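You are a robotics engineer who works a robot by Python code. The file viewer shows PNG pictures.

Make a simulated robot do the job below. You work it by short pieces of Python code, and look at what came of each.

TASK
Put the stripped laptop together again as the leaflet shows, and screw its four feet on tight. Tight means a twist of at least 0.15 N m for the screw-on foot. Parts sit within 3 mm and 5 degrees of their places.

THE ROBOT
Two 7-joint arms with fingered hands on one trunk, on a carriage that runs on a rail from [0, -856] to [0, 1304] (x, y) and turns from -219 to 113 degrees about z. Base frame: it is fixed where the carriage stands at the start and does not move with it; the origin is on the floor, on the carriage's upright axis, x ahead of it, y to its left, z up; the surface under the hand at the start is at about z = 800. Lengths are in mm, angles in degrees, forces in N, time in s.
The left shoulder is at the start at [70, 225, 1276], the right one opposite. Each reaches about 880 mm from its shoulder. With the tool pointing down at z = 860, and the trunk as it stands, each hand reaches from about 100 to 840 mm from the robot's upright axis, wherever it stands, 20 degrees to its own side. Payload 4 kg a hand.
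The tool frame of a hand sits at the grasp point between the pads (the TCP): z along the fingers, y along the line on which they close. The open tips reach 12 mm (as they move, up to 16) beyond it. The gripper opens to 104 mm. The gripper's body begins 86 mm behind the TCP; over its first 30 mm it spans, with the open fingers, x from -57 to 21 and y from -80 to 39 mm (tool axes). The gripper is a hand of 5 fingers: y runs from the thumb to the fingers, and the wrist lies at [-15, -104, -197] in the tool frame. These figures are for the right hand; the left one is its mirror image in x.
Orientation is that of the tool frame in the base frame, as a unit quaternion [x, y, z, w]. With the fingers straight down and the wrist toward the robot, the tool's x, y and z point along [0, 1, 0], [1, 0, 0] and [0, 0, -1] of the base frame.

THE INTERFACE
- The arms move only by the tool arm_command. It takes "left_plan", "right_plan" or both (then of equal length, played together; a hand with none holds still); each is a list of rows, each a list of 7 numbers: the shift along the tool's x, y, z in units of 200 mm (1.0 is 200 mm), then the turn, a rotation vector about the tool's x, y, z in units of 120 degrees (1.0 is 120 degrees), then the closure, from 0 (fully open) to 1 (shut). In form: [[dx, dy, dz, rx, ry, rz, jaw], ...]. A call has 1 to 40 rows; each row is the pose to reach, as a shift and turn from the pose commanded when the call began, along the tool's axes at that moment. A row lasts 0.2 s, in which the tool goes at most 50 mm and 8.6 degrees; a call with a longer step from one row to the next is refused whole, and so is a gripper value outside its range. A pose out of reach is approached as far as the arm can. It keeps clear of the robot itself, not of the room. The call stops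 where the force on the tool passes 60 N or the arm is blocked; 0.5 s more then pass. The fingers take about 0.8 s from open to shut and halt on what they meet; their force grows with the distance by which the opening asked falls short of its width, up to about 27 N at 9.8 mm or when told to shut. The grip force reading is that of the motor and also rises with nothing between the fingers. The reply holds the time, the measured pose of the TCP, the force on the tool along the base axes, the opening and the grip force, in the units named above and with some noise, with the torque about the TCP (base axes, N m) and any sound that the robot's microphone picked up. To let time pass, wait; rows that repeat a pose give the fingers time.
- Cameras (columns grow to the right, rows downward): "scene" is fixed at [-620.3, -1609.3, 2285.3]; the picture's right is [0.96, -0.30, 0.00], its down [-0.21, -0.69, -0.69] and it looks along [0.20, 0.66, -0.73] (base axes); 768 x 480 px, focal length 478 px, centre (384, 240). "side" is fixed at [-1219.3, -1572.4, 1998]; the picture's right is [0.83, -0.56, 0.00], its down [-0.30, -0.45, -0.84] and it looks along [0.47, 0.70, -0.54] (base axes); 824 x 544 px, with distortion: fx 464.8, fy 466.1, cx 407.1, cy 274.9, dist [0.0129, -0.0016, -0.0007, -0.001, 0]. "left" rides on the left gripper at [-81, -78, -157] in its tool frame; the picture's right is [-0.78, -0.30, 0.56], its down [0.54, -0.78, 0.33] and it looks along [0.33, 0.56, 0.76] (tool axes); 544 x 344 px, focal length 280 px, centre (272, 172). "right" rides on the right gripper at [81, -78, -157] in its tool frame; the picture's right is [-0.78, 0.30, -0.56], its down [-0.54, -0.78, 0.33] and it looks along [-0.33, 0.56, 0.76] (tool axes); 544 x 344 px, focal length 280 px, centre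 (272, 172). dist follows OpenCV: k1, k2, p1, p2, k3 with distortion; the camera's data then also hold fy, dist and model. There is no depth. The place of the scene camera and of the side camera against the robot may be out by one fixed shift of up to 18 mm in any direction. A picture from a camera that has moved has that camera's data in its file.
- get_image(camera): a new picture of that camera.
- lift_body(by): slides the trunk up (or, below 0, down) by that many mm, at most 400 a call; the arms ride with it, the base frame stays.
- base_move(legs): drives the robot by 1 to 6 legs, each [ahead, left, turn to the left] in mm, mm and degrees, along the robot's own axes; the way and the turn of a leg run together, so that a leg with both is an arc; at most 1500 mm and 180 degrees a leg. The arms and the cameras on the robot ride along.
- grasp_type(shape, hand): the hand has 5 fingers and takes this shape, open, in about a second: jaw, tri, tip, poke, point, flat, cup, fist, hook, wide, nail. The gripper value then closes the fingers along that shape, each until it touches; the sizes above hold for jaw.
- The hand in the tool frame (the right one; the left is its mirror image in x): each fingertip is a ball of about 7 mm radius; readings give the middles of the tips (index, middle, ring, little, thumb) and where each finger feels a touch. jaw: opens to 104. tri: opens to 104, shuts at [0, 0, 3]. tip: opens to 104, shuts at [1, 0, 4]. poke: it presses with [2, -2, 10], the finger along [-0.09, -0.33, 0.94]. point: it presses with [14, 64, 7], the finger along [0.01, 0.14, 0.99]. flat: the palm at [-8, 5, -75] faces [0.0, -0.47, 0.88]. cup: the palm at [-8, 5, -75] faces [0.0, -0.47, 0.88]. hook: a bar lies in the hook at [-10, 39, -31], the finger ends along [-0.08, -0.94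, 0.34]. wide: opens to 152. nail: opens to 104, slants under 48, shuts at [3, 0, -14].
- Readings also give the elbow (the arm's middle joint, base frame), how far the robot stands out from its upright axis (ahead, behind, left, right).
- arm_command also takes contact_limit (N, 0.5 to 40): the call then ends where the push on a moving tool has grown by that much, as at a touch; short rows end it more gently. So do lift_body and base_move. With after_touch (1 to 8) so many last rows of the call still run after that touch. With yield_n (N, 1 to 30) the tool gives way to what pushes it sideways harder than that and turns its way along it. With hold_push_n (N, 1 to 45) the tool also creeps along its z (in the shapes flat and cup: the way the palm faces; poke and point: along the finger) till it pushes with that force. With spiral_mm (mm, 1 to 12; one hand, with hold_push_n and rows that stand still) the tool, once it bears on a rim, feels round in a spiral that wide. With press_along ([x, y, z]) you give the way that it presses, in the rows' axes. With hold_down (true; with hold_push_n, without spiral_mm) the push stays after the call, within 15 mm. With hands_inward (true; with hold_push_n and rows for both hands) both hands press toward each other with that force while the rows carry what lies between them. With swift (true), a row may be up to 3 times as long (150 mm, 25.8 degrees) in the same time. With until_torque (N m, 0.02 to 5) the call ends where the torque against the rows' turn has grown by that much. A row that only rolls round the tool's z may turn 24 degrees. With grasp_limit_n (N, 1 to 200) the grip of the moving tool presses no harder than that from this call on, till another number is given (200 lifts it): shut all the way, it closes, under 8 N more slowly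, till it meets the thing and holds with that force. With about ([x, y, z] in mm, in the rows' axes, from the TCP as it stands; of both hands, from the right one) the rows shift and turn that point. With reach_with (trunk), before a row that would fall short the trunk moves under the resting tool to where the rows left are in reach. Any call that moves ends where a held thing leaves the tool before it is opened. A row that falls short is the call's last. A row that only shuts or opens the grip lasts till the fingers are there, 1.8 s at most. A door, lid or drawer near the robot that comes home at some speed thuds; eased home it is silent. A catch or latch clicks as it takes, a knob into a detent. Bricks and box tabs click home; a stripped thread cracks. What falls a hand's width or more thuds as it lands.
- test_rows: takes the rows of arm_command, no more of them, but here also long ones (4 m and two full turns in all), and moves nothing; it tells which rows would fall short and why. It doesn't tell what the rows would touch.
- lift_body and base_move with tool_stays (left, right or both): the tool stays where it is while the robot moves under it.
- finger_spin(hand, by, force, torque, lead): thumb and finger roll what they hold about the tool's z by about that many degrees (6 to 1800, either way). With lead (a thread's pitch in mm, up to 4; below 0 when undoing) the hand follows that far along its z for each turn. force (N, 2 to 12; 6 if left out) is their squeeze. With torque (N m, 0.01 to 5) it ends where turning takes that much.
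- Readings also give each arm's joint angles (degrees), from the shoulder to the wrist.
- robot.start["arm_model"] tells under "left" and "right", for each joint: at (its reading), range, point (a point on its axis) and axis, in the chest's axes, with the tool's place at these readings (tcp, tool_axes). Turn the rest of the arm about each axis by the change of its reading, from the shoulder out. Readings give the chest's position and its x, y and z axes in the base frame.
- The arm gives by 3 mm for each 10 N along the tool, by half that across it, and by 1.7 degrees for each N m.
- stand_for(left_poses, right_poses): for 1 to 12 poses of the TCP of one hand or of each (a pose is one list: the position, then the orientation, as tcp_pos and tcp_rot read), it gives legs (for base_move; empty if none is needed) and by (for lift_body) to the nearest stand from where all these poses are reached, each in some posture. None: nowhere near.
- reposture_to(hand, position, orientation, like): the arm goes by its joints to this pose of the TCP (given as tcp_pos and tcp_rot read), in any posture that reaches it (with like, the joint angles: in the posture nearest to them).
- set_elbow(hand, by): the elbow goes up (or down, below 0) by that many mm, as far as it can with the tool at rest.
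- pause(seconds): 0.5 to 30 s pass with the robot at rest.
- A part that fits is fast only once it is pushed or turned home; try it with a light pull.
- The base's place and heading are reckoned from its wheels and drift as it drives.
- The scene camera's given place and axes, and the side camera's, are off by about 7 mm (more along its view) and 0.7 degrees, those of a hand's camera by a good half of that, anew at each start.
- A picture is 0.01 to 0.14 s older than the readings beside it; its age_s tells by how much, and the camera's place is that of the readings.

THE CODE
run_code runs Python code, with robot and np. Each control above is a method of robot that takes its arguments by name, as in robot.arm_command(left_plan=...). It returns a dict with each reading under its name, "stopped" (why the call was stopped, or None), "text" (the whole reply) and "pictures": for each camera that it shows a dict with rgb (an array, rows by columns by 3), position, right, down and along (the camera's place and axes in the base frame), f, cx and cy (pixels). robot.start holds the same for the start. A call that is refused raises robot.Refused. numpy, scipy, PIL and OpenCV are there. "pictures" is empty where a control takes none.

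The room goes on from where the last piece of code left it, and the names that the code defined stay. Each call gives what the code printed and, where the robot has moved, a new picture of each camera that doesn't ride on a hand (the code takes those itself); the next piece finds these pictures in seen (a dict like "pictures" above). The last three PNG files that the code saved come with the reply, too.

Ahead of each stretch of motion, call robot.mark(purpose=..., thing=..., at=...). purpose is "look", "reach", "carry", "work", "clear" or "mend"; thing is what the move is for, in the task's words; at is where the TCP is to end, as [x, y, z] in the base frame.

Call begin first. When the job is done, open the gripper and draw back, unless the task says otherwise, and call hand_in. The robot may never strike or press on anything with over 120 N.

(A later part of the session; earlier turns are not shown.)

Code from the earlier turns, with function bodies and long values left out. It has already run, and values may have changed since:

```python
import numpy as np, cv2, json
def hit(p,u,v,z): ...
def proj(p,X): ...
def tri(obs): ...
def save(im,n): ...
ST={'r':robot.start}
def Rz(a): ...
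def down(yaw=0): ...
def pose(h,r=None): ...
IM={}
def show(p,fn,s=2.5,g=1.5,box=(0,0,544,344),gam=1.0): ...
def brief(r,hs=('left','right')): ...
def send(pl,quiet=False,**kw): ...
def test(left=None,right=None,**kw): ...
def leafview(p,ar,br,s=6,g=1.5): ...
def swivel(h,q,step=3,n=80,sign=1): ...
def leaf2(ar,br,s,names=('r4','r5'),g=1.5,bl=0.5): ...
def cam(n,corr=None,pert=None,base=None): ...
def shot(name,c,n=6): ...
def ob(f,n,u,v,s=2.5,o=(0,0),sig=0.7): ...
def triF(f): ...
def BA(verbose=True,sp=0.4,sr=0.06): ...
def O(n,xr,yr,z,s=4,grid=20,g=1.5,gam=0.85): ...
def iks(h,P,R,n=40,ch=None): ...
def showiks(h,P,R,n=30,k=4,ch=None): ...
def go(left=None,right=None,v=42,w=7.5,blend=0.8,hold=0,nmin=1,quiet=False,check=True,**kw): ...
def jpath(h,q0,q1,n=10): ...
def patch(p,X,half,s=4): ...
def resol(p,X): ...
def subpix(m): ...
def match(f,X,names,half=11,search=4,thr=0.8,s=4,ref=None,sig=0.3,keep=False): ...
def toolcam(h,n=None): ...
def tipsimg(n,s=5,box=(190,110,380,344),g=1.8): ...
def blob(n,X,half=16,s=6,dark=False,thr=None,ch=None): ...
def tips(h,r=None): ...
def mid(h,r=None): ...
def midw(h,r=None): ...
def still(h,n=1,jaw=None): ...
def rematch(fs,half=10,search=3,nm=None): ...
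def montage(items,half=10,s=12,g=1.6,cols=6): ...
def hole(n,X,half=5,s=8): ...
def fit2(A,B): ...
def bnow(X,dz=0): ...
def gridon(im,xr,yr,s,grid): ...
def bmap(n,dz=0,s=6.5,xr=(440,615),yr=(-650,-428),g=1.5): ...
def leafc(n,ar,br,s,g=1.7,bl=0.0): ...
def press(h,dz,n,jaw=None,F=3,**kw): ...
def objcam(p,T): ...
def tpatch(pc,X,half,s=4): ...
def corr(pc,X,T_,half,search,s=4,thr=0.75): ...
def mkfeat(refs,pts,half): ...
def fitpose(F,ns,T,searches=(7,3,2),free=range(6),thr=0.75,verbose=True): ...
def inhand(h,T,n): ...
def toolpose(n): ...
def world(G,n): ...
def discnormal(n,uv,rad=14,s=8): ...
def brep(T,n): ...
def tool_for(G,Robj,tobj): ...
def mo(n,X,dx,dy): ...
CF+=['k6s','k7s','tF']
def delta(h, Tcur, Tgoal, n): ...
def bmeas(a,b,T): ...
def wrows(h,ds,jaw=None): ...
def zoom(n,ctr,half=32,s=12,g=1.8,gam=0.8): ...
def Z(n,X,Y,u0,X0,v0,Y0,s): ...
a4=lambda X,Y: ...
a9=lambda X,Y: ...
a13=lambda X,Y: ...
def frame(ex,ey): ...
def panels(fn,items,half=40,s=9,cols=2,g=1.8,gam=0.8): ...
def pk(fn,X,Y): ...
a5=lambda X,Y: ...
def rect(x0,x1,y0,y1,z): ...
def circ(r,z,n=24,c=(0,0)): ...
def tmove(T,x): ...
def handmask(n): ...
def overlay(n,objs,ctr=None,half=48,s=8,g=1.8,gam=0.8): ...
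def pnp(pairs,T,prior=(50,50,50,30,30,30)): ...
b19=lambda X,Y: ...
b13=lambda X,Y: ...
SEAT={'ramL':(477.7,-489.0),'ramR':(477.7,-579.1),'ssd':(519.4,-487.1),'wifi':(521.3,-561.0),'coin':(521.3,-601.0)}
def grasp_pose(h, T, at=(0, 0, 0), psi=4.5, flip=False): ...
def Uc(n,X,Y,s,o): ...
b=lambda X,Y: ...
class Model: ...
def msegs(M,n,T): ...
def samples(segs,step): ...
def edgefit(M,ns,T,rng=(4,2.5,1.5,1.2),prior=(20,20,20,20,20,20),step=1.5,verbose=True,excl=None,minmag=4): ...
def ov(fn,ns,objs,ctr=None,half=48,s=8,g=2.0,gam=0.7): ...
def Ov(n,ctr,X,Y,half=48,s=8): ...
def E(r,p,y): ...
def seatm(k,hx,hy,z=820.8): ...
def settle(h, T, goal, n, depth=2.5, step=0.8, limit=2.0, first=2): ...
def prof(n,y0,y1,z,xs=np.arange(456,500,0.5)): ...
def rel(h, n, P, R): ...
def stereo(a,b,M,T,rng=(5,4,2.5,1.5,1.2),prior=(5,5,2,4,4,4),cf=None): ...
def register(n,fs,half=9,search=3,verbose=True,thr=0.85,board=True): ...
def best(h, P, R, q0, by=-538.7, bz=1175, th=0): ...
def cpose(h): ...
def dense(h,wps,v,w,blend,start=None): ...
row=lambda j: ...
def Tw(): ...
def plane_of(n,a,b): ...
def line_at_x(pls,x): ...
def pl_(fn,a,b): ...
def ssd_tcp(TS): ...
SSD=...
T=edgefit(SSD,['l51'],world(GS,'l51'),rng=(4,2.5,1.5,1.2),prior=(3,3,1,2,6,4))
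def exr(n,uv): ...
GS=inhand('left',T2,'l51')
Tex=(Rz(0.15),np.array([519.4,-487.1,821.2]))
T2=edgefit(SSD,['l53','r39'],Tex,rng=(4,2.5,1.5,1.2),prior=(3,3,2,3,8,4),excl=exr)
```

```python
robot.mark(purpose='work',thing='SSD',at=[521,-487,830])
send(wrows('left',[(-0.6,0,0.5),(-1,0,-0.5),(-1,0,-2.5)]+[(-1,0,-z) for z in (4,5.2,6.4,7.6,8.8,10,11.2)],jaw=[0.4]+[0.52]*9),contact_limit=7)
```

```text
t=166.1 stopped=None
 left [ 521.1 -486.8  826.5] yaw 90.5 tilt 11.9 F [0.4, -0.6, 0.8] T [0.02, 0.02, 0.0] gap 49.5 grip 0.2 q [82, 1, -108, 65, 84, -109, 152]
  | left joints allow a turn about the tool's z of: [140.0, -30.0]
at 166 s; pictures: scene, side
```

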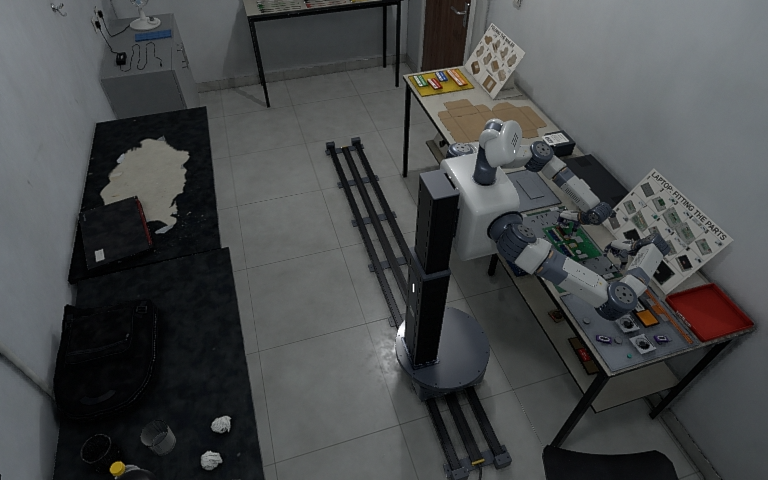

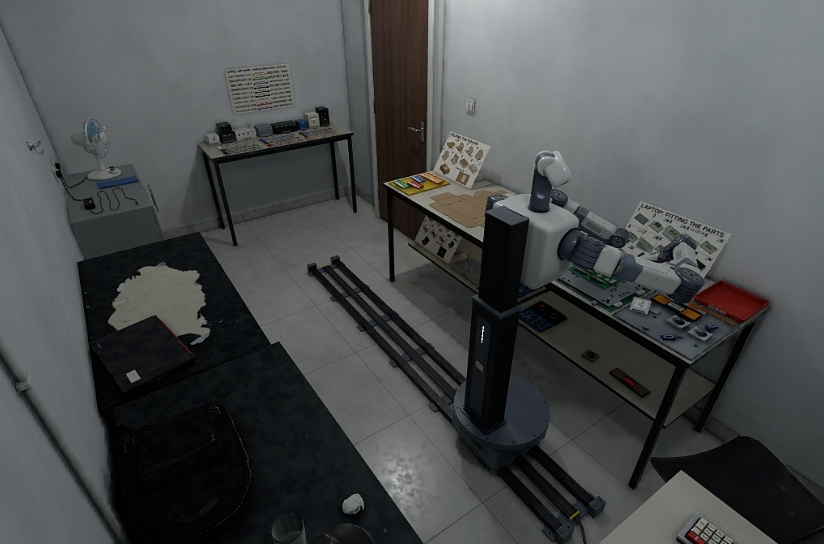

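```python
P,R=pose('left'); print(ST['r']['left_fingertips'],[P+R@np.array(ST['r']['left_fingertips'][k]) for k in (0,4)])
shot('l54','left',3); register('l54',CF,thr=0.8); P,R=toolpose('l54'); print([P+R@np.array(IM['l54']['state']['left_fingertips'][k]) for k in (0,4)])
ov('b',['l54'],[(SSD,T2)],ctr=T2[1],half=70,s=6,g=3.0,gam=0.6)
```

```text
[[-0.8, 31.1, -13.0], [9.8, -3.4, -47.1], [24.0, -7.5, -54.8], [36.0, -8.1, -61.8], [0.0, -33.3, -12.9]] [array([ 524.29, -455.78,  839.33]), array([ 524.07, -520.19,  838.82])]
reg l54 shift [-0.73  0.56  1.72] n 9 inl 8 med 0.33
[array([ 525.28, -454.95,  839.88]), array([ 525.12, -519.35,  839.29])]
at 166 s; pictures: b.png
```

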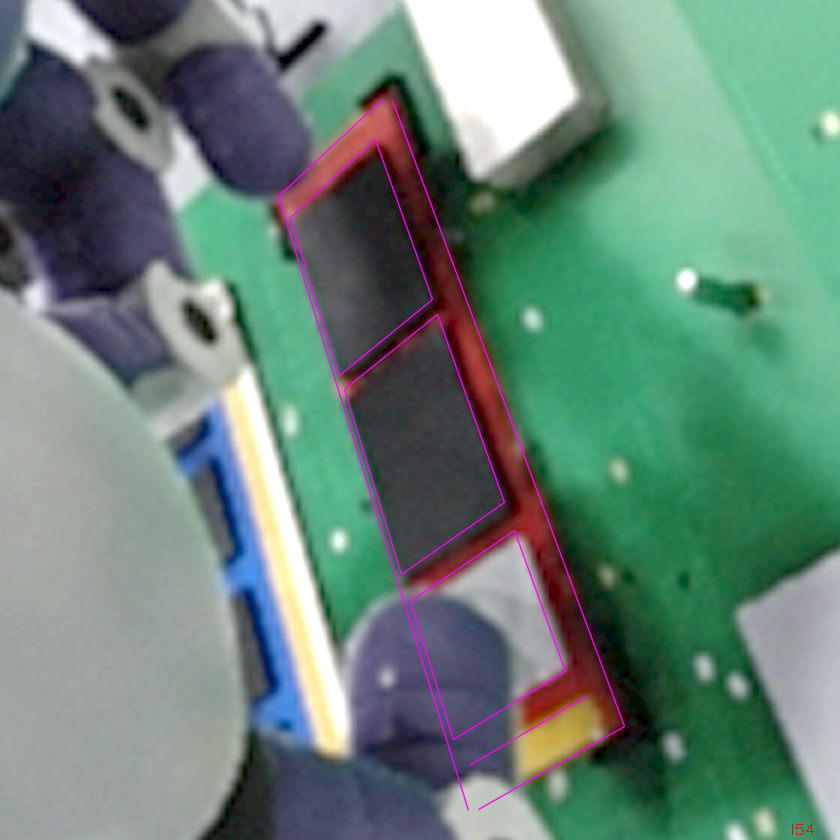

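```python
send(wrows('left',[(-3,0,-4),(-5,0,-7.5)]+[(-5.5,0,-z) for z in (9,10.2,11.4,12.6,13.8,15,16.2)],jaw=0.64),contact_limit=7)
```

```text
t=168.3 stopped=stopped in row 9 (left hand): the force on the tool changed by as much as was asked; the commanded pose now lies on the row's line, as far along as the tool got
 left [ 517.2 -487.6  814.7] yaw 90.3 tilt 11.8 F [0.2, -1.0, 2.6] T [0.07, -0.01, -0.01] gap 36.4 grip 0.0 q [81, 1, -108, 66, 84, -108, 153]
  | left_touch: [[-5.3, 22.4, -6.0], -, -, -, -]
  | left joints allow a turn about the tool's z of: [140.0, -30.0]
  | heard: snap
  | stopped in row 9 (left hand): the force on the tool changed by as much as was asked; the commanded pose now lies on the row's line, as far along as the tool got
at 168 s; pictures: scene, side
```

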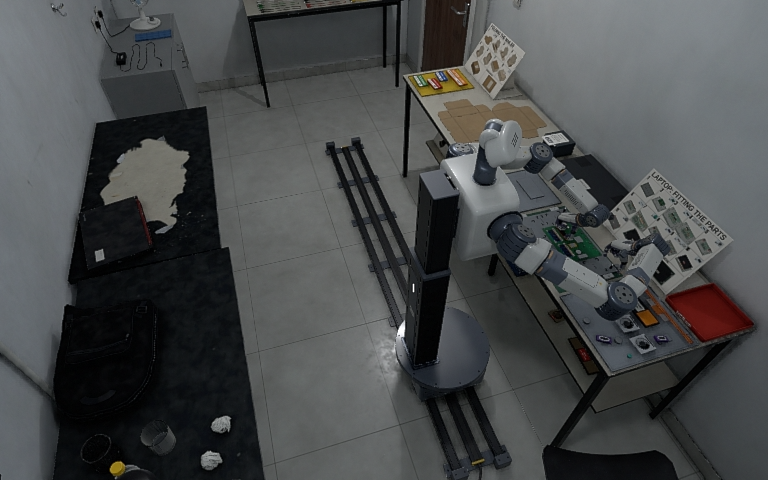

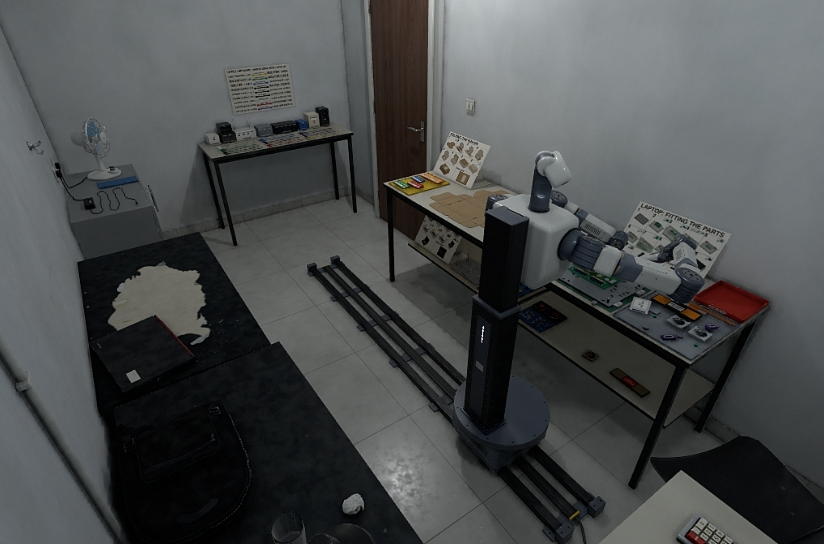

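```python
def seeing(X,minres=0.0,m=10):
    X=np.array(X,float); out=[]
    for n in IM:
        if IM[n].get('cam') in ('left','right'):
            c=cam(n); uv=proj(c,X)
            if m<uv[0]<544-m and m<uv[1]<344-m and (X-c['position'])@c['along']>0 and not handmask(n)[int(uv[1]),int(uv[0])] and resol(c,X)>minres: out.append((n,round(float(resol(c,X)),2)))
    return out
for X in [(495,-952,823),(495,-1040,823),(545,-391,816),(545,-685,816)]: print(X,seeing(X))
show(IM['r1'],'a.png',s=2.5,g=1.4); show(IM['r2'],'b.png',s=2.5,g=1.4); show(IM['s0right'],'c.png',s=2.5,g=1.4)
```

```text
Traceback (most recent call last):
  File "code122", line 8, in <module>
    for X in [(495,-952,823),(495,-1040,823),(545,-391,816),(545,-685,816)]: print(X,seeing(X))
                                                                                     ~~~~~~^^^
  File "code122", line 6, in seeing
    if m<uv[0]<544-m and m<uv[1]<344-m and (X-c['position'])@c['along']>0 and not handmask(n)[int(uv[1]),int(uv[0])] and resol(c,X)>minres: out.append((n,round(float(resol(c,X)),2)))
                                                                                  ~~~~~~~~^^^
  File "code55", line 57, in handmask
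    h=p['cam']; m=np.zeros((344,544),np.uint8); f=p['state'][h+'_fingertips']; tc=toolcam(h)
                                                  ~^^^^^^^^^
KeyError: 'state'
at 168 s; pictures: none, as the robot has not moved
```

```python
def seeing(X,minres=0.0,m=10):
    X=np.array(X,float); out=[]
    for n in IM:
        if IM[n].get('cam') in ('left','right') and 'state' in IM[n]:
            c=cam(n); uv=proj(c,X)
            if m<uv[0]<544-m and m<uv[1]<344-m and (X-c['position'])@c['along']>0 and not handmask(n)[int(uv[1]),int(uv[0])] and resol(c,X)>minres: out.append((n,round(float(resol(c,X)),2)))
    return out
for X in [(495,-952,823),(495,-1040,823),(545,-391,816),(545,-685,816)]: print(X,seeing(X))
show(IM['r1'],'a.png',s=2.5,g=1.4); show(IM['r2'],'b.png',s=2.5,g=1.4); show(IM['r39'],'c.png',s=2.5,g=1.4)
```

```text
(495, -952, 823) [('r1', 0.5), ('r2', 0.53), ('r3', 0.95), ('l26a', 0.11), ('l26', 0.04), ('l27', 0.03), ('l36', 0.14), ('l37', 0.14), ('l38', 0.14), ('l39', 0.14), ('l40', 0.14), ('l41', 0.14), ('l42', 0.13)]
(495, -1040, 823) [('r1', 0.45), ('r2', 0.47), ('l26a', 0.1), ('l26', 0.03), ('l27', 0.03), ('l36', 0.11), ('l37', 0.11), ('l38', 0.11), ('l39', 0.11), ('l40', 0.11), ('l41', 0.11), ('l42', 0.1)]
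(545, -391, 816) [('l1', 0.46), ('l3', 0.74), ('r6', 0.67), ('r7', 0.77), ('r11', 0.37), ('l14', 0.75), ('l17', 0.86), ('r15', 0.38), ('l18', 1.08), ('r16', 0.37), ('r18', 0.37), ('r19', 0.37), ('r26', 0.37), ('l36', 1.2), ('l37', 1.19), ('l38', 1.19), ('l39', 1.19), ('l40', 1.19), ('l41', 1.22), ('l42', 1.18), ('r32', 0.34), ('r33', 0.33), ('r34', 0.34), ('r35', 0.34), ('r36', 0.34), ('l48', 0.68), ('l49', 0.69), ('l50', 0.69), ('l51', 0.74), ('r37', 0.34), ('l52', 0.72), ('r38', 0.34), ('l53', 0.72), ('r39', 0.34), ('l54', 0.72)]
(545, -685, 816) [('l1', 0.69), ('r1', 0.51), ('l2', 0.84), ('r6', 0.67), ('r11', 0.96), ('r12', 0.96), ('r13', 0.96), ('r14', 0.96), ('r15', 0.96), ('l22', 1.14), ('r16', 0.96), ('l23', 0.97), ('r17', 0.96), ('l24', 0.96), ('r18', 0.96), ('l25', 0.96), ('r19', 0.96), ('l26a', 0.16), ('r20', 0.96), ('l29', 0.99), ('r21', 0.96), ('l30', 0.99), ('r22', 0.96), ('l31', 0.99), ('r23', 0.96), ('l32', 0.96), ('r24', 0.96), ('l33', 0.96), ('r25', 0.96), ('l34', 0.94), ('r26', 0.96), ('l35', 1.11), ('r27', 0.96), ('l36', 0.3), ('l37', 0.3), ('l38', 0.3), ('l39', 0.3), ('l40', 0.3), ('l41', 0.3), ('l42', 0.28), ('l43', 1.43), ('r32', 0.91), ('l44', 1.38), ('r33', 0.91), ('l45', 1.4), ('r34', 0.91), ('l46', 1.46), ('r35', 0.91), ('l47', 1.49), ('r36', 0.91), ('r37', 0.91), ('r38', 0.91), ('r39', 0.91)]
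at 168 s; pictures: a.png, b.png, c.png
```

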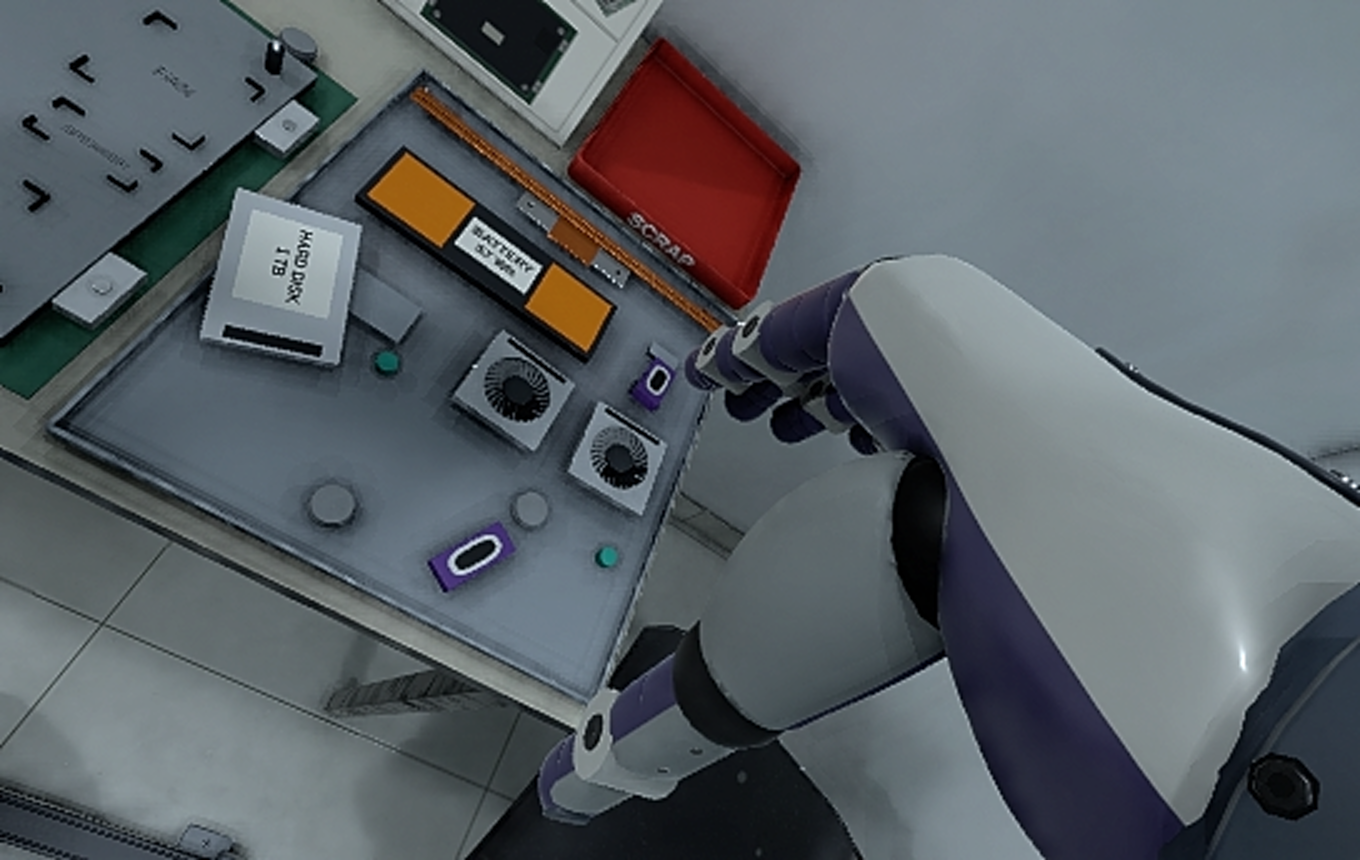

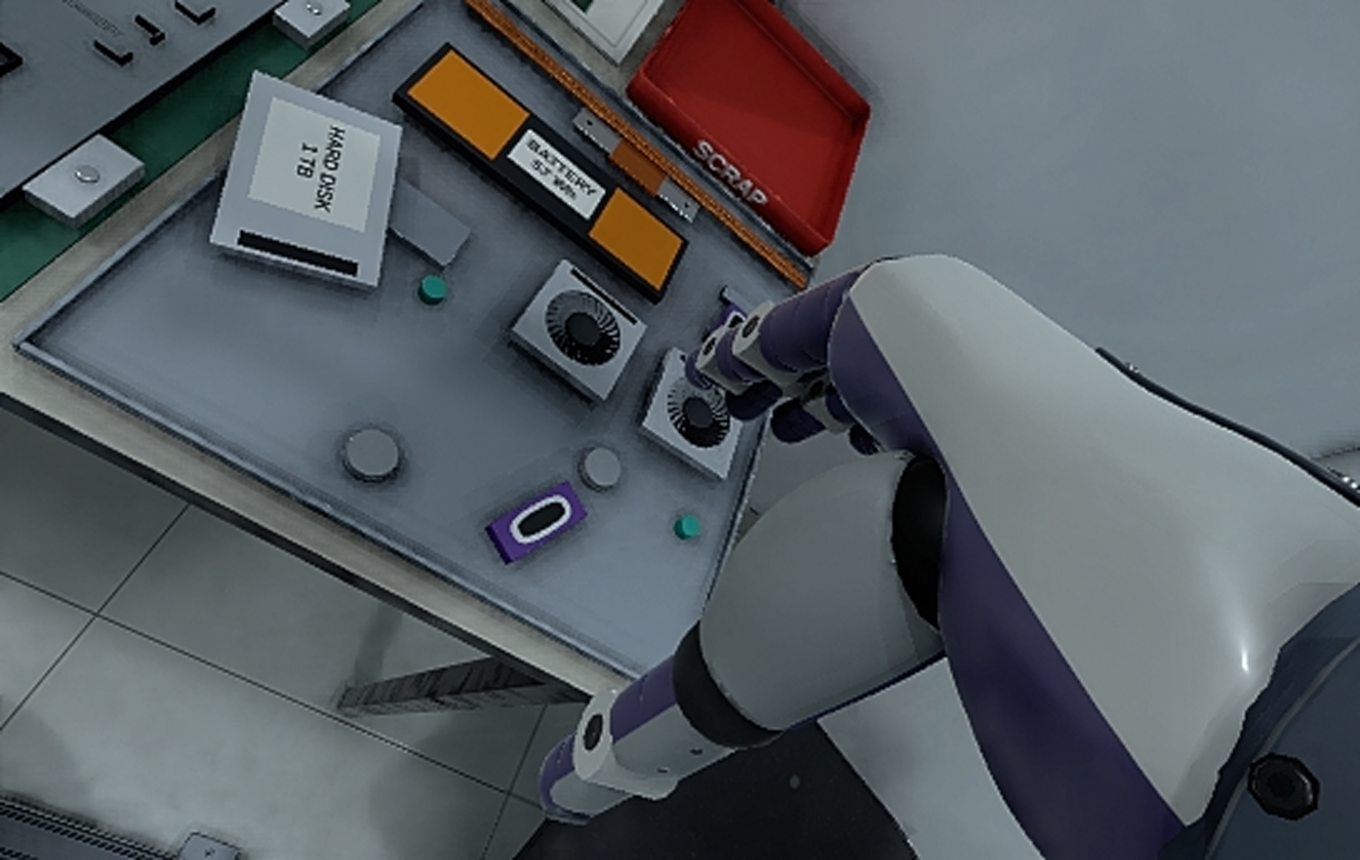

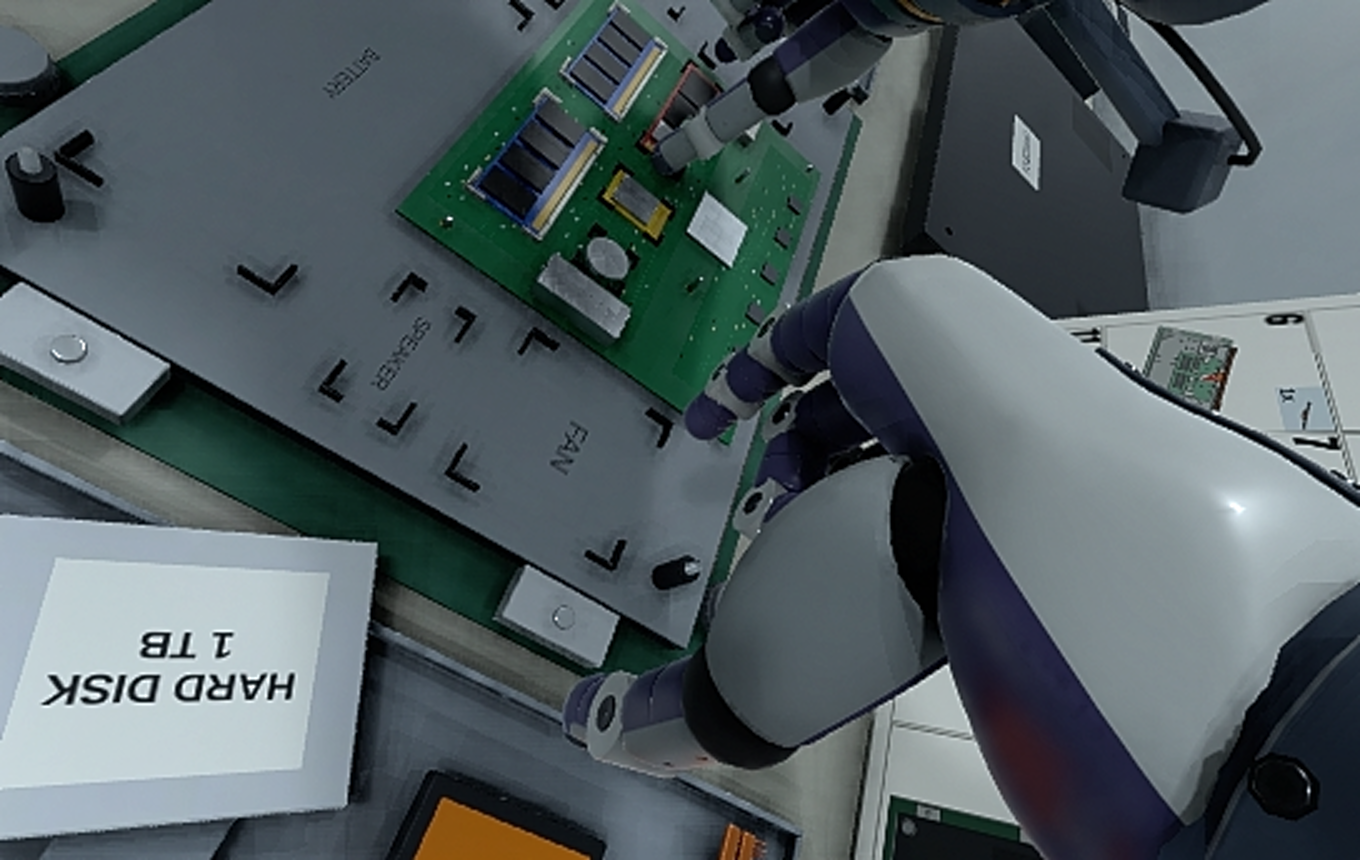

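```python
save(np.hstack([O(n,(450,595),(-435,-345),816.8,s=6,grid=10,g=1.8) for n in ['l40','l17','l51']]),'a.png')
save(np.hstack([O(n,(450,595),(-735,-645),816.8,s=6,grid=10,g=1.8) for n in ['r39','l43','r6']]),'b.png')
```

```text
at 168 s; pictures: a.png, b.png
```

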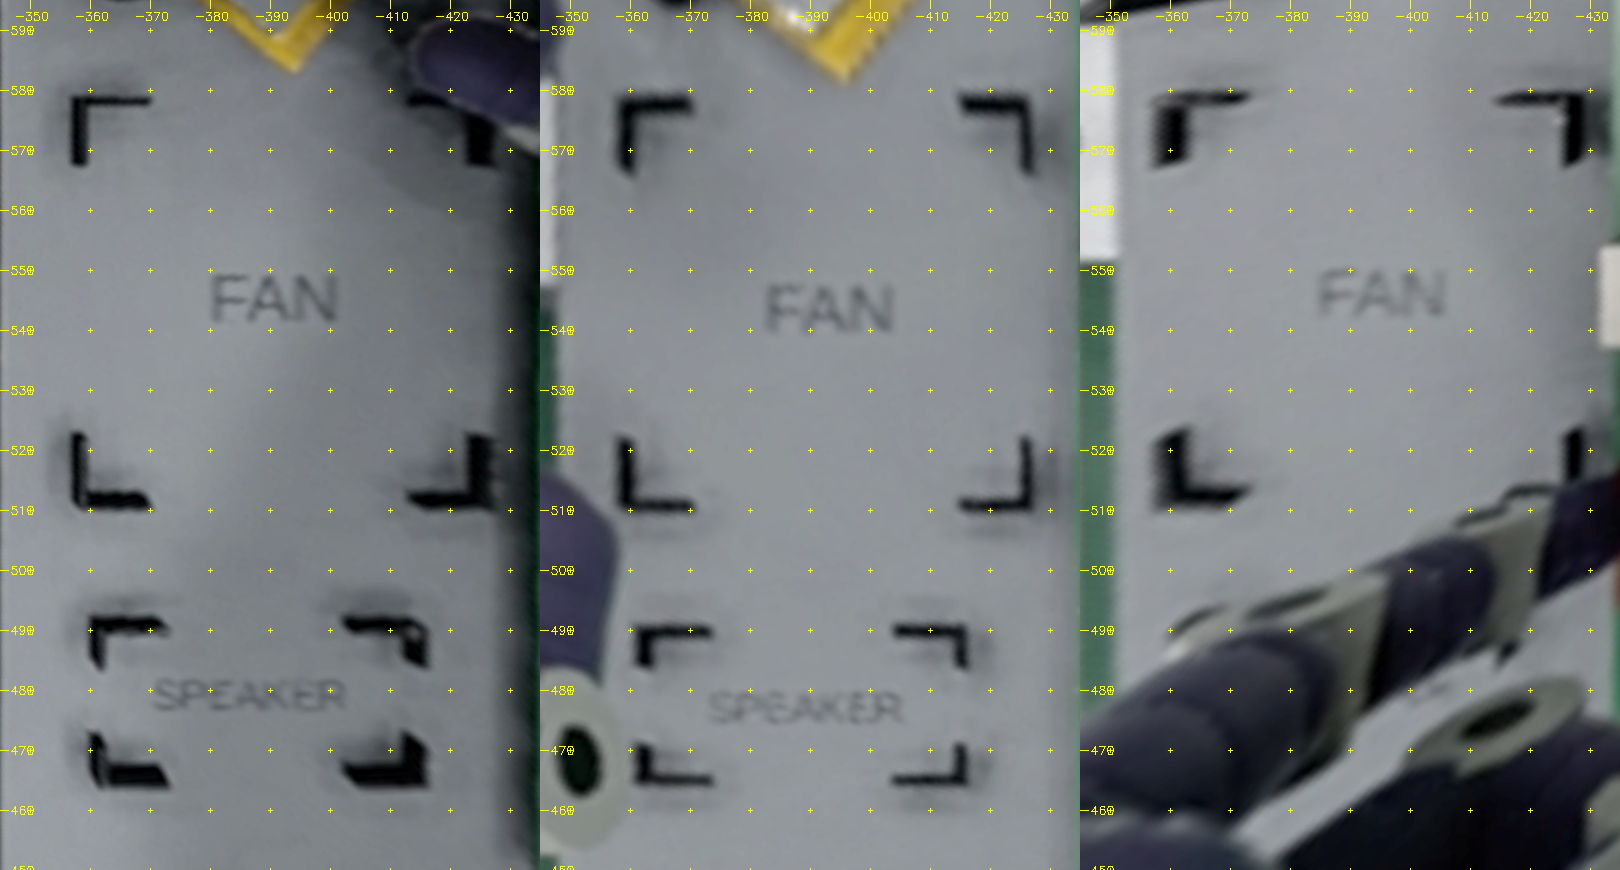

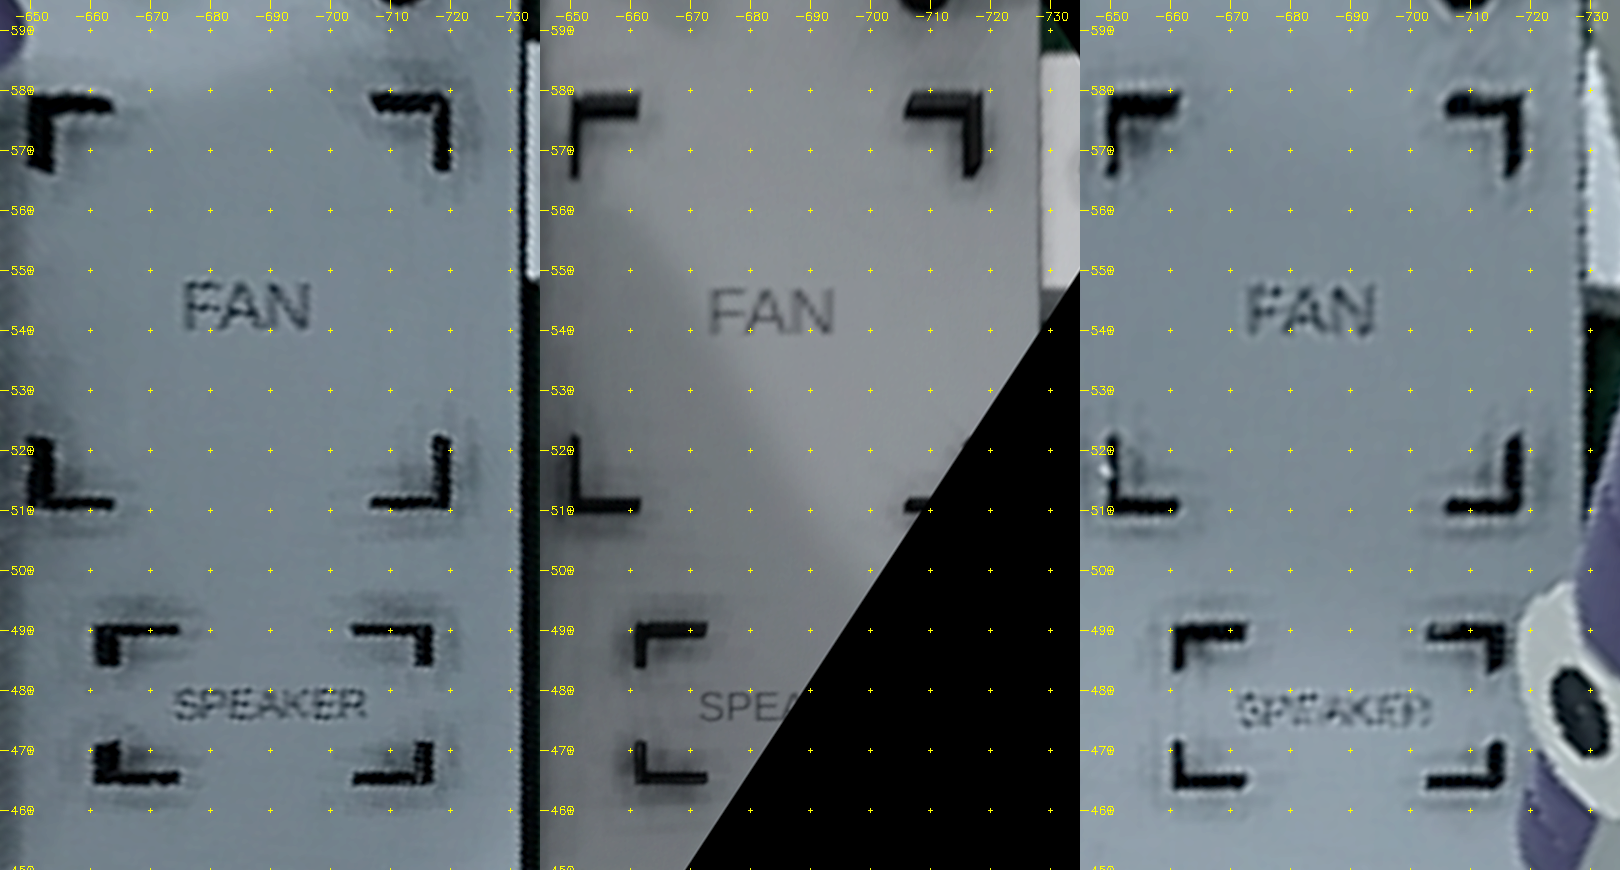

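```python
SEAT.update(fanL=(544.8,-392.4),fanR=(544.8,-684.6),spkL=(477.7,-388.4),spkR=(477.7,-688.4))
panels('a',[('r3',[495,-952,823]),('r2',[495,-952,823]),('r1',[495,-952,823]),('r1',[495,-1040,823])],half=50,s=7,g=1.5)
```

```text
at 168 s; pictures: a.png
```

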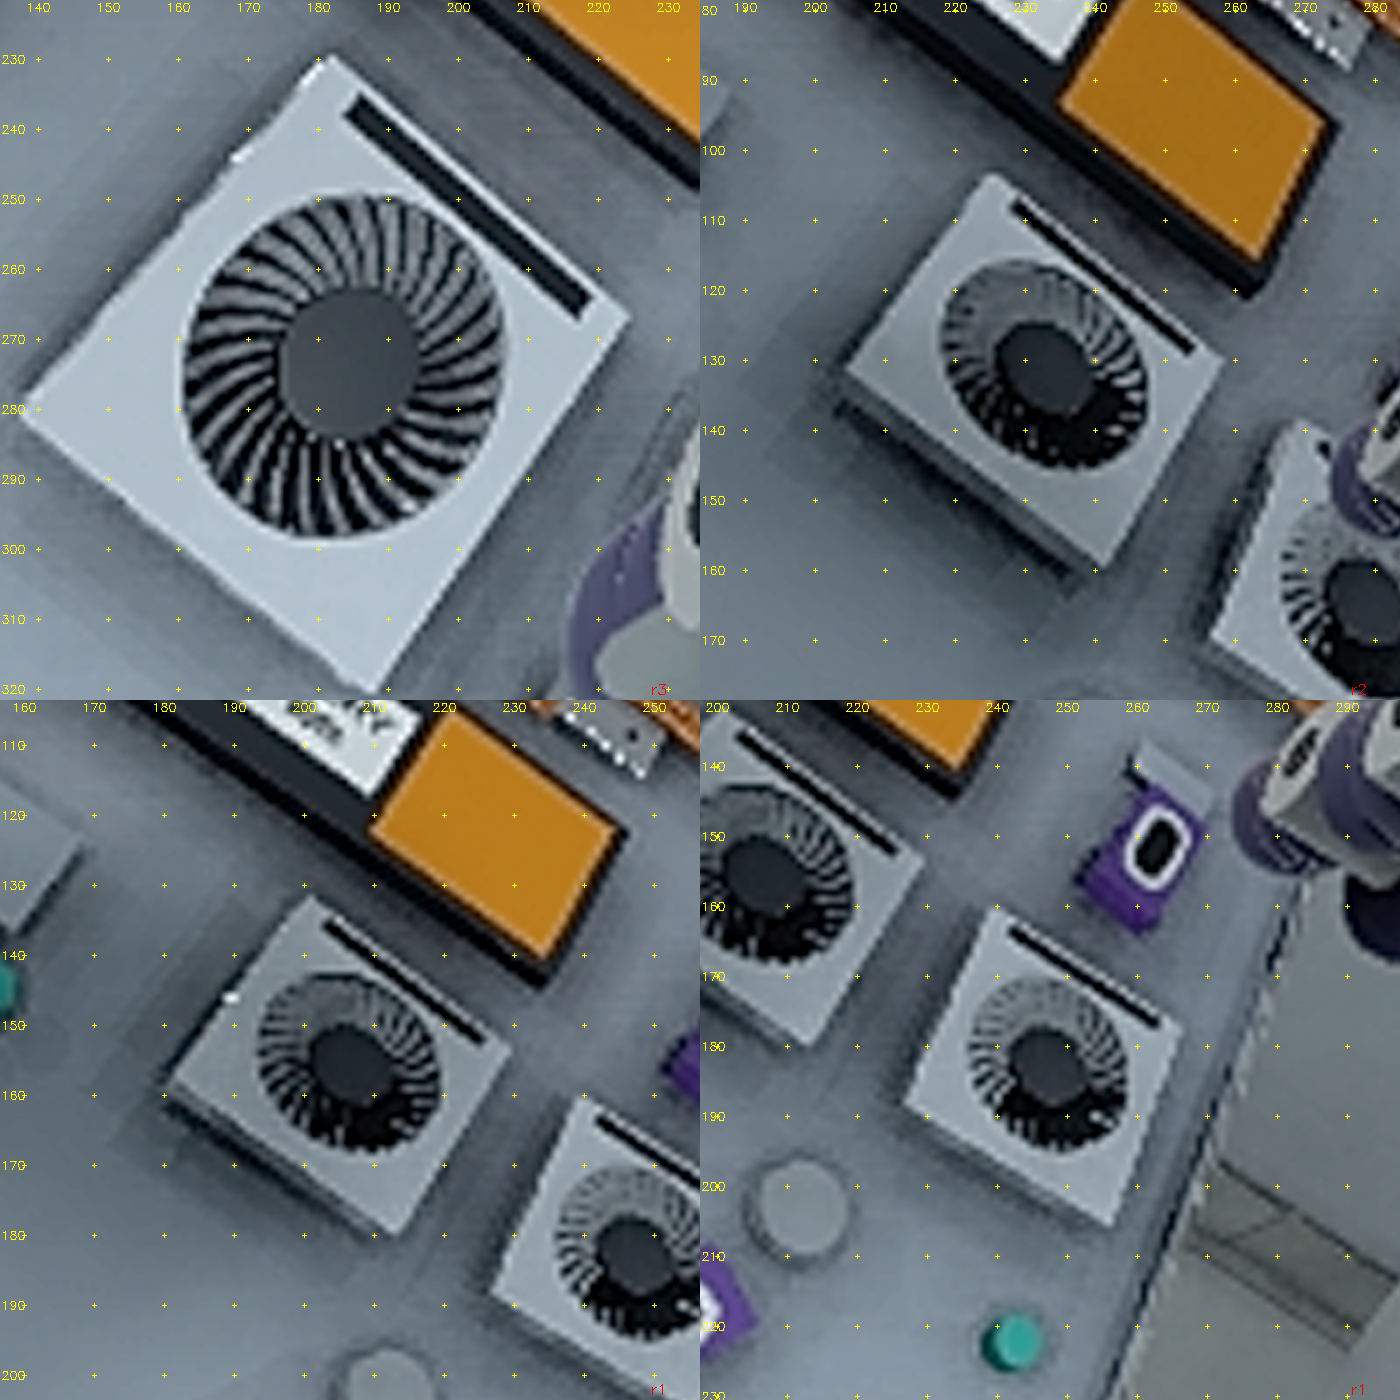

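```python
C={'fl':[(330,53),(992,170),(312,893)],'fr':[(630,315),(1226,360),(513,1048)],'nr':[(372,705),(1103,570),(393,1235)],'nl':[(15,412),(845,368),(166,1085)],
   'slot fl':[(361,92),(1018,197),(330,918)],'slot nr':[(579,320),(1190,358),(480,1047)],'hub':[(349,362),(1043,368),(352,1063)]}
W={}
for k,v in C.items():
    X,e=tri([pk('a',*p) for p in v]); W[k]=X; print(k,X,e)
print('bottom nl',hit(*pk('a',835,405),813),hit(*pk('a',835,405),815))
c=np.mean([W[k] for k in ('fl','fr','nr','nl')],0); print(c,np.linalg.norm(W['fl']-W['fr']),np.linalg.norm(W['fl']-W['nl']),np.linalg.norm(W['nr']-W['fr']),np.linalg.norm(W['nr']-W['nl']))
print([hit(*pk('a',*p),c[2]) for p in [(993,905),(1185,1027),(1112,1227),(903,1100)]])
```

```text
fl [ 528.31 -923.12  820.39] [[0.6, 0.1], [0.2, -0.2], [-0.5, 0.1]]
fr [ 524.58 -986.98  820.85] [[0.3, 0.1], [-0.2, -0.2], [-0.0, 0.1]]
nr [ 249.74 -894.39 1193.14] [[-96.9, 121.4], [-10241.1, 207.2], [-99.9, 45.7]]
nl [ 464.48 -919.54  818.03] [[-0.0, 0.5], [-0.5, 0.7], [0.4, -0.8]]
slot fl [ 526.38 -930.48  819.97] [[0.3, 0.2], [-0.1, 0.0], [-0.1, -0.1]]
slot nr [ 518.99 -979.61  820.83] [[-0.1, -0.1], [-0.1, -0.2], [0.1, 0.2]]
hub [ 494.73 -953.45  818.56] [[0.1, -0.1], [0.3, -0.1], [-0.3, 0.2]]
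bottom nl [ 460.7  -922.16  813.  ] [ 459.36 -921.99  815.  ]
[ 441.78 -931.01  913.1 ] 63.97199002670798 63.97498464260887 471.9173435823764 432.95582707915634
[array([ 462.27, -983.37,  913.1 ]), array([  464.53, -1033.34,   913.1 ]), array([  414.39, -1034.9 ,   913.1 ]), array([ 413.21, -984.51,  913.1 ])]
at 168 s; pictures: none, as the robot has not moved
```

```python
print([hit(*pk('a',*p),819.5) for p in [(993,905),(1185,1027),(1112,1227),(903,1100)]])
qr=np.array([56,31,-79,110,25,-84,77.])
for nm,P,y in [('fanL',[545,-392,825],0),('spkL',[478,-388,815],0),('drive',[404,-429,825],0),('fanR',[545,-685,825],0),('batt',[402,-597,825],0),('pipe',[572,-539,820],0),('capL',[561.6,-495.6,825],0),('fan2',[495,-1040,820],0),('cap2',[424,-1061,810],0),('pipe pick',[660,-932,810],0),('foot',[379,-367,835],0),('foot',[599,-367,835],0)]:
    print(nm,[best('right',P,down(y),qr,by)[:2] for by in (-538.7,-480,-430)],best('right',P,down(y),qr)[2])
```

```text
[array([  525.77, -1008.83,   819.5 ]), array([  528.68, -1073.09,   819.5 ]), array([  464.2 , -1075.08,   819.5 ]), array([  462.69, -1010.28,   819.5 ])]
fanL [(19, 0.0), (29, 0.0), (34, 0.0)] [69, -4, -91, 78, 32, -83, 87]
spkL [(19, 0.0), (28, 0.0), (30, 0.0)] [69, -4, -97, 89, 32, -89, 97]
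drive [(21, 0.0), (26, 0.0), (20, 0.0)] [80, -2, -109, 108, 40, -92, 117]
fanR [(33, 0.0), (32, 0.0), (32, 0.0)] [60, 44, -81, 111, 31, -73, 73]
batt [(14, 0.0), (9, 0.0), (7, 0.0)] [78, 29, -112, 130, 28, -89, 111]
pipe [(37, 0.0), (39, 0.0), (40, 0.0)] [67, 19, -88, 95, 31, -78, 81]
capL [(35, 0.0), (36, 0.0), (38, 0.0)] [70, 13, -91, 92, 33, -80, 85]
fan2 [(45, 0.0), (55, 0.0), (61, 0.0)] [54, 87, -79, 99, 68, -30, 25]
cap2 [(39, 0.0), (49, 0.0), (47, 0.0)] [50, 97, -84, 105, 67, -20, 26]
pipe pick [(68, 0.0), (67, 0.0), (58, 0.0)] [57, 55, -68, 76, 58, -46, 26]
foot [(12, 0.0), (19, 0.0), (24, 0.0)] [74, -11, -104, 100, 39, -98, 114]
foot [(12, 0.0), (23, 0.0), (31, 0.0)] [71, -11, -90, 61, 35, -75, 79]
at 168 s; pictures: none, as the robot has not moved
```

```python
for p in [((475,0),(700,195)),]: pass
print('battery near edge',hit(*pk('a',480,0),820),hit(*pk('a',698,190),820),tri([pk('a',1255,285),pk('a',547,975)]),tri([pk('a',1338,123),pk('a',630,832)]))
FAN=Model(boxes=[(-32,32,-32,32,-10,0,'b'),(26,30.2,-24.6,24.6,0,0.3,'t')],cyls=[(23.5,0,0.1,'t'),(10,0,0.5,'t')])
TF=(Rz(-3.3),np.array([494.5,-953.3,819.5]))
TF=edgefit(Model(boxes=[(-32,32,-32,32,-10,0,'t')]),['r1','r2','r3'],TF,rng=(3,2,1.5),prior=(3,3,2,1,1,3))
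ov('b',['r3','r2'],[(FAN,TF)],ctr=TF[1],half=52,s=7,g=1.5)
Rf=down(-3.3); Pf=np.r_[TF[1][:2]+[0.3,0],TF[1][2]-2.5+3.5]
L=[([518,-484,845],Rz(-4)@pose('left')[1],0.6),([490,-330,900],down(45),0.4),([450,-120,920],down(0),0.3)]
Rr=[([540,-830,892],down(55),0.29),(Pf+[0,5,50],Rf,0.29),(Pf+[0,0,20],Rf,0.29,18)]
r=test(left=L,right=Rr)
```

```text
battery near edge [ 549.75 -936.52  820.  ] [ 547.94 -985.7   820.  ] (array([ 557.42, -988.32,  811.16]), [[-0.1, -0.2], [0.1, 0.2]]) (array([ 609.68, -987.6 ,  819.57]), [[0.1, 0.2], [-0.1, -0.1]])
edgefit [('r1', 164), ('r2', 164), ('r3', 164)] med 0.14 t [ 494.14 -953.17  819.3 ] rpy [-1.27  2.26 -3.62]
17 rows: every row is in reach
left fingertips at the last pose, as now bent (base frame): [[474.0, -120.0, 933.0], [444.0, -110.0, 966.0], [441.0, -94.0, 974.0], [440.0, -83.0, 981.0], [421.0, -120.0, 933.0]]
right fingertips at the last pose, as now bent (base frame): [[538.0, -953.0, 836.0], [490.0, -960.0, 887.0], [486.0, -975.0, 895.0], [485.0, -986.0, 902.0], [450.0, -948.0, 837.0]]
at 168 s; pictures: scene, side, b.png
```

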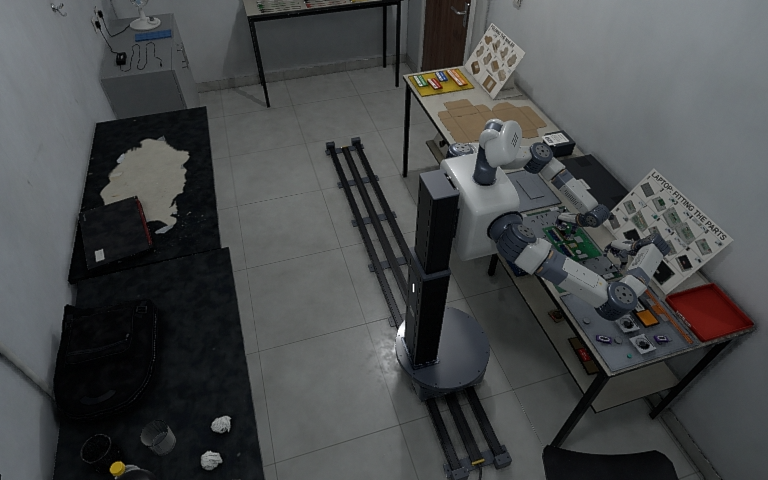

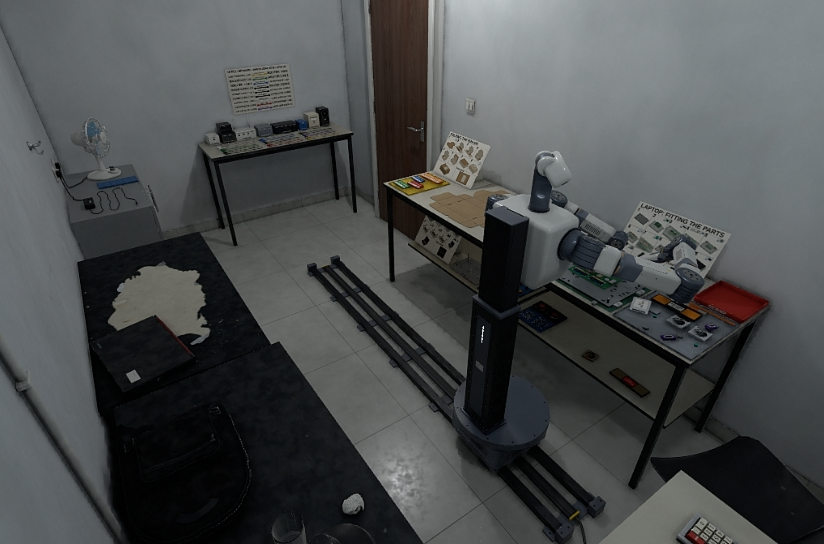

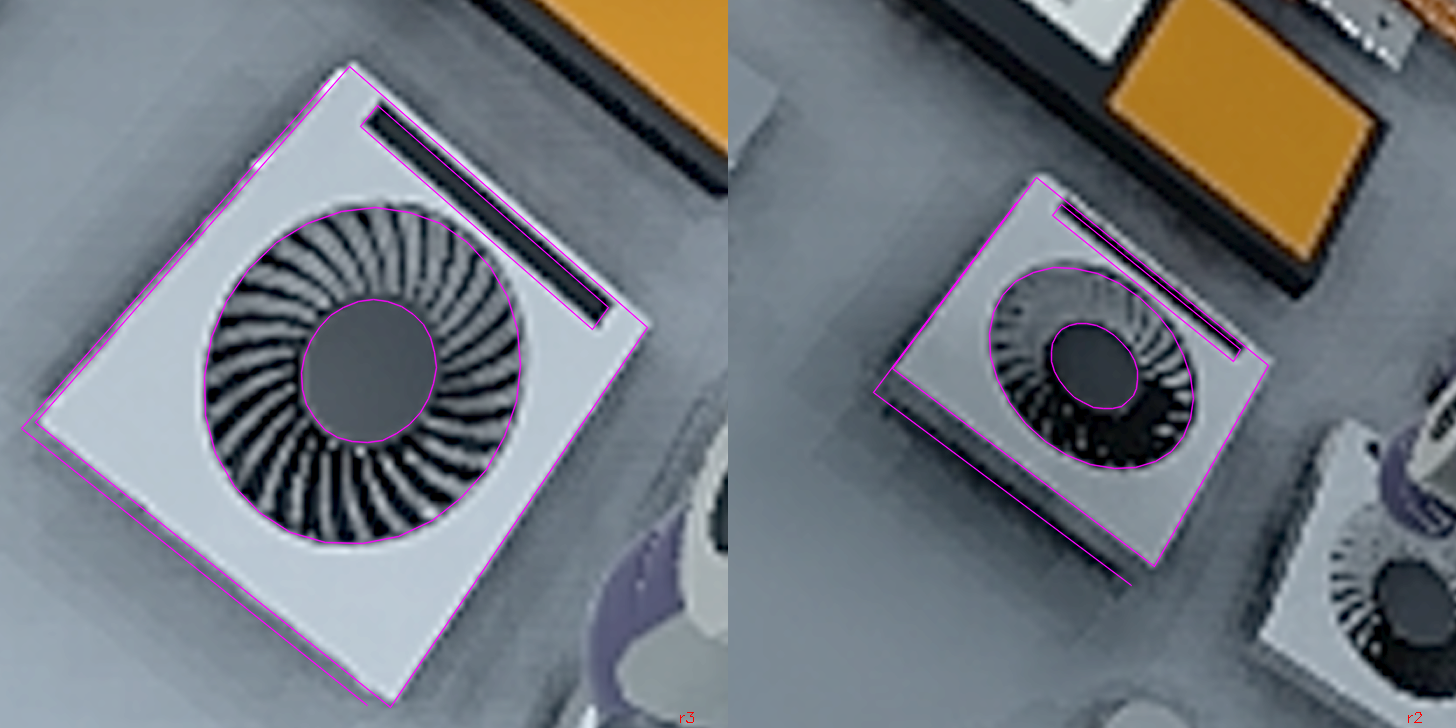

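```python
robot.mark(purpose='reach',thing='first fan',at=Pf.tolist())
go(left=L,right=Rr,hold=1)
shot('r40','right',5); print(toolpose('r40')[0],ST['r']['right_fingertips'])
show(IM['r40'],'a.png',s=2.5,g=1.4)
FT=Model(boxes=[(-32,32,-32,32,-10,0,'t'),(26.8,30.4,-24.6,24.6,0,0.3,'t')],cyls=[(23.8,0,0.1,'t')])
TF2=edgefit(FT,['r40'],TF,rng=(4,3,2,1.5),prior=(3,3,3,1,1,3))
ov('b',['r40'],[(FAN,TF2)],ctr=TF2[1],half=70,s=7,g=1.5)
```

```text
t=172.2 stopped=None
 left [ 449.7 -119.7  918.4] yaw 0.0 tilt 0.4 F [-1.0, 0.5, -0.7] T [-0.02, 0.02, 0.01] gap 71.8 grip 0.1 q [107, 96, -119, 123, 60, -49, 37]
 right [ 494.6 -951.   839.6] yaw -3.1 tilt 0.3 F [-0.2, 1.4, -0.3] T [0.01, 0.04, 0.01] gap 71.7 grip 0.0 q [52, 83, -76, 112, 46, -42, 52]
  | left joints allow a turn about the tool's z of: [200.0, -130.0]
  | right joints allow a turn about the tool's z of: [140.0, -20.0]
[ 494.71 -951.63  840.2 ] [[-0.4, 43.0, 3.7], [-8.6, -3.4, -47.6], [-24.9, -6.4, -55.0], [-35.9, -7.8, -62.0], [-0.2, -43.6, 3.4]]
edgefit [('r40', 223)] med 0.22 t [ 493.2  -951.09  822.88] rpy [-2.07  4.26 -4.12]
at 172 s; pictures: scene, side, a.png, b.png
```

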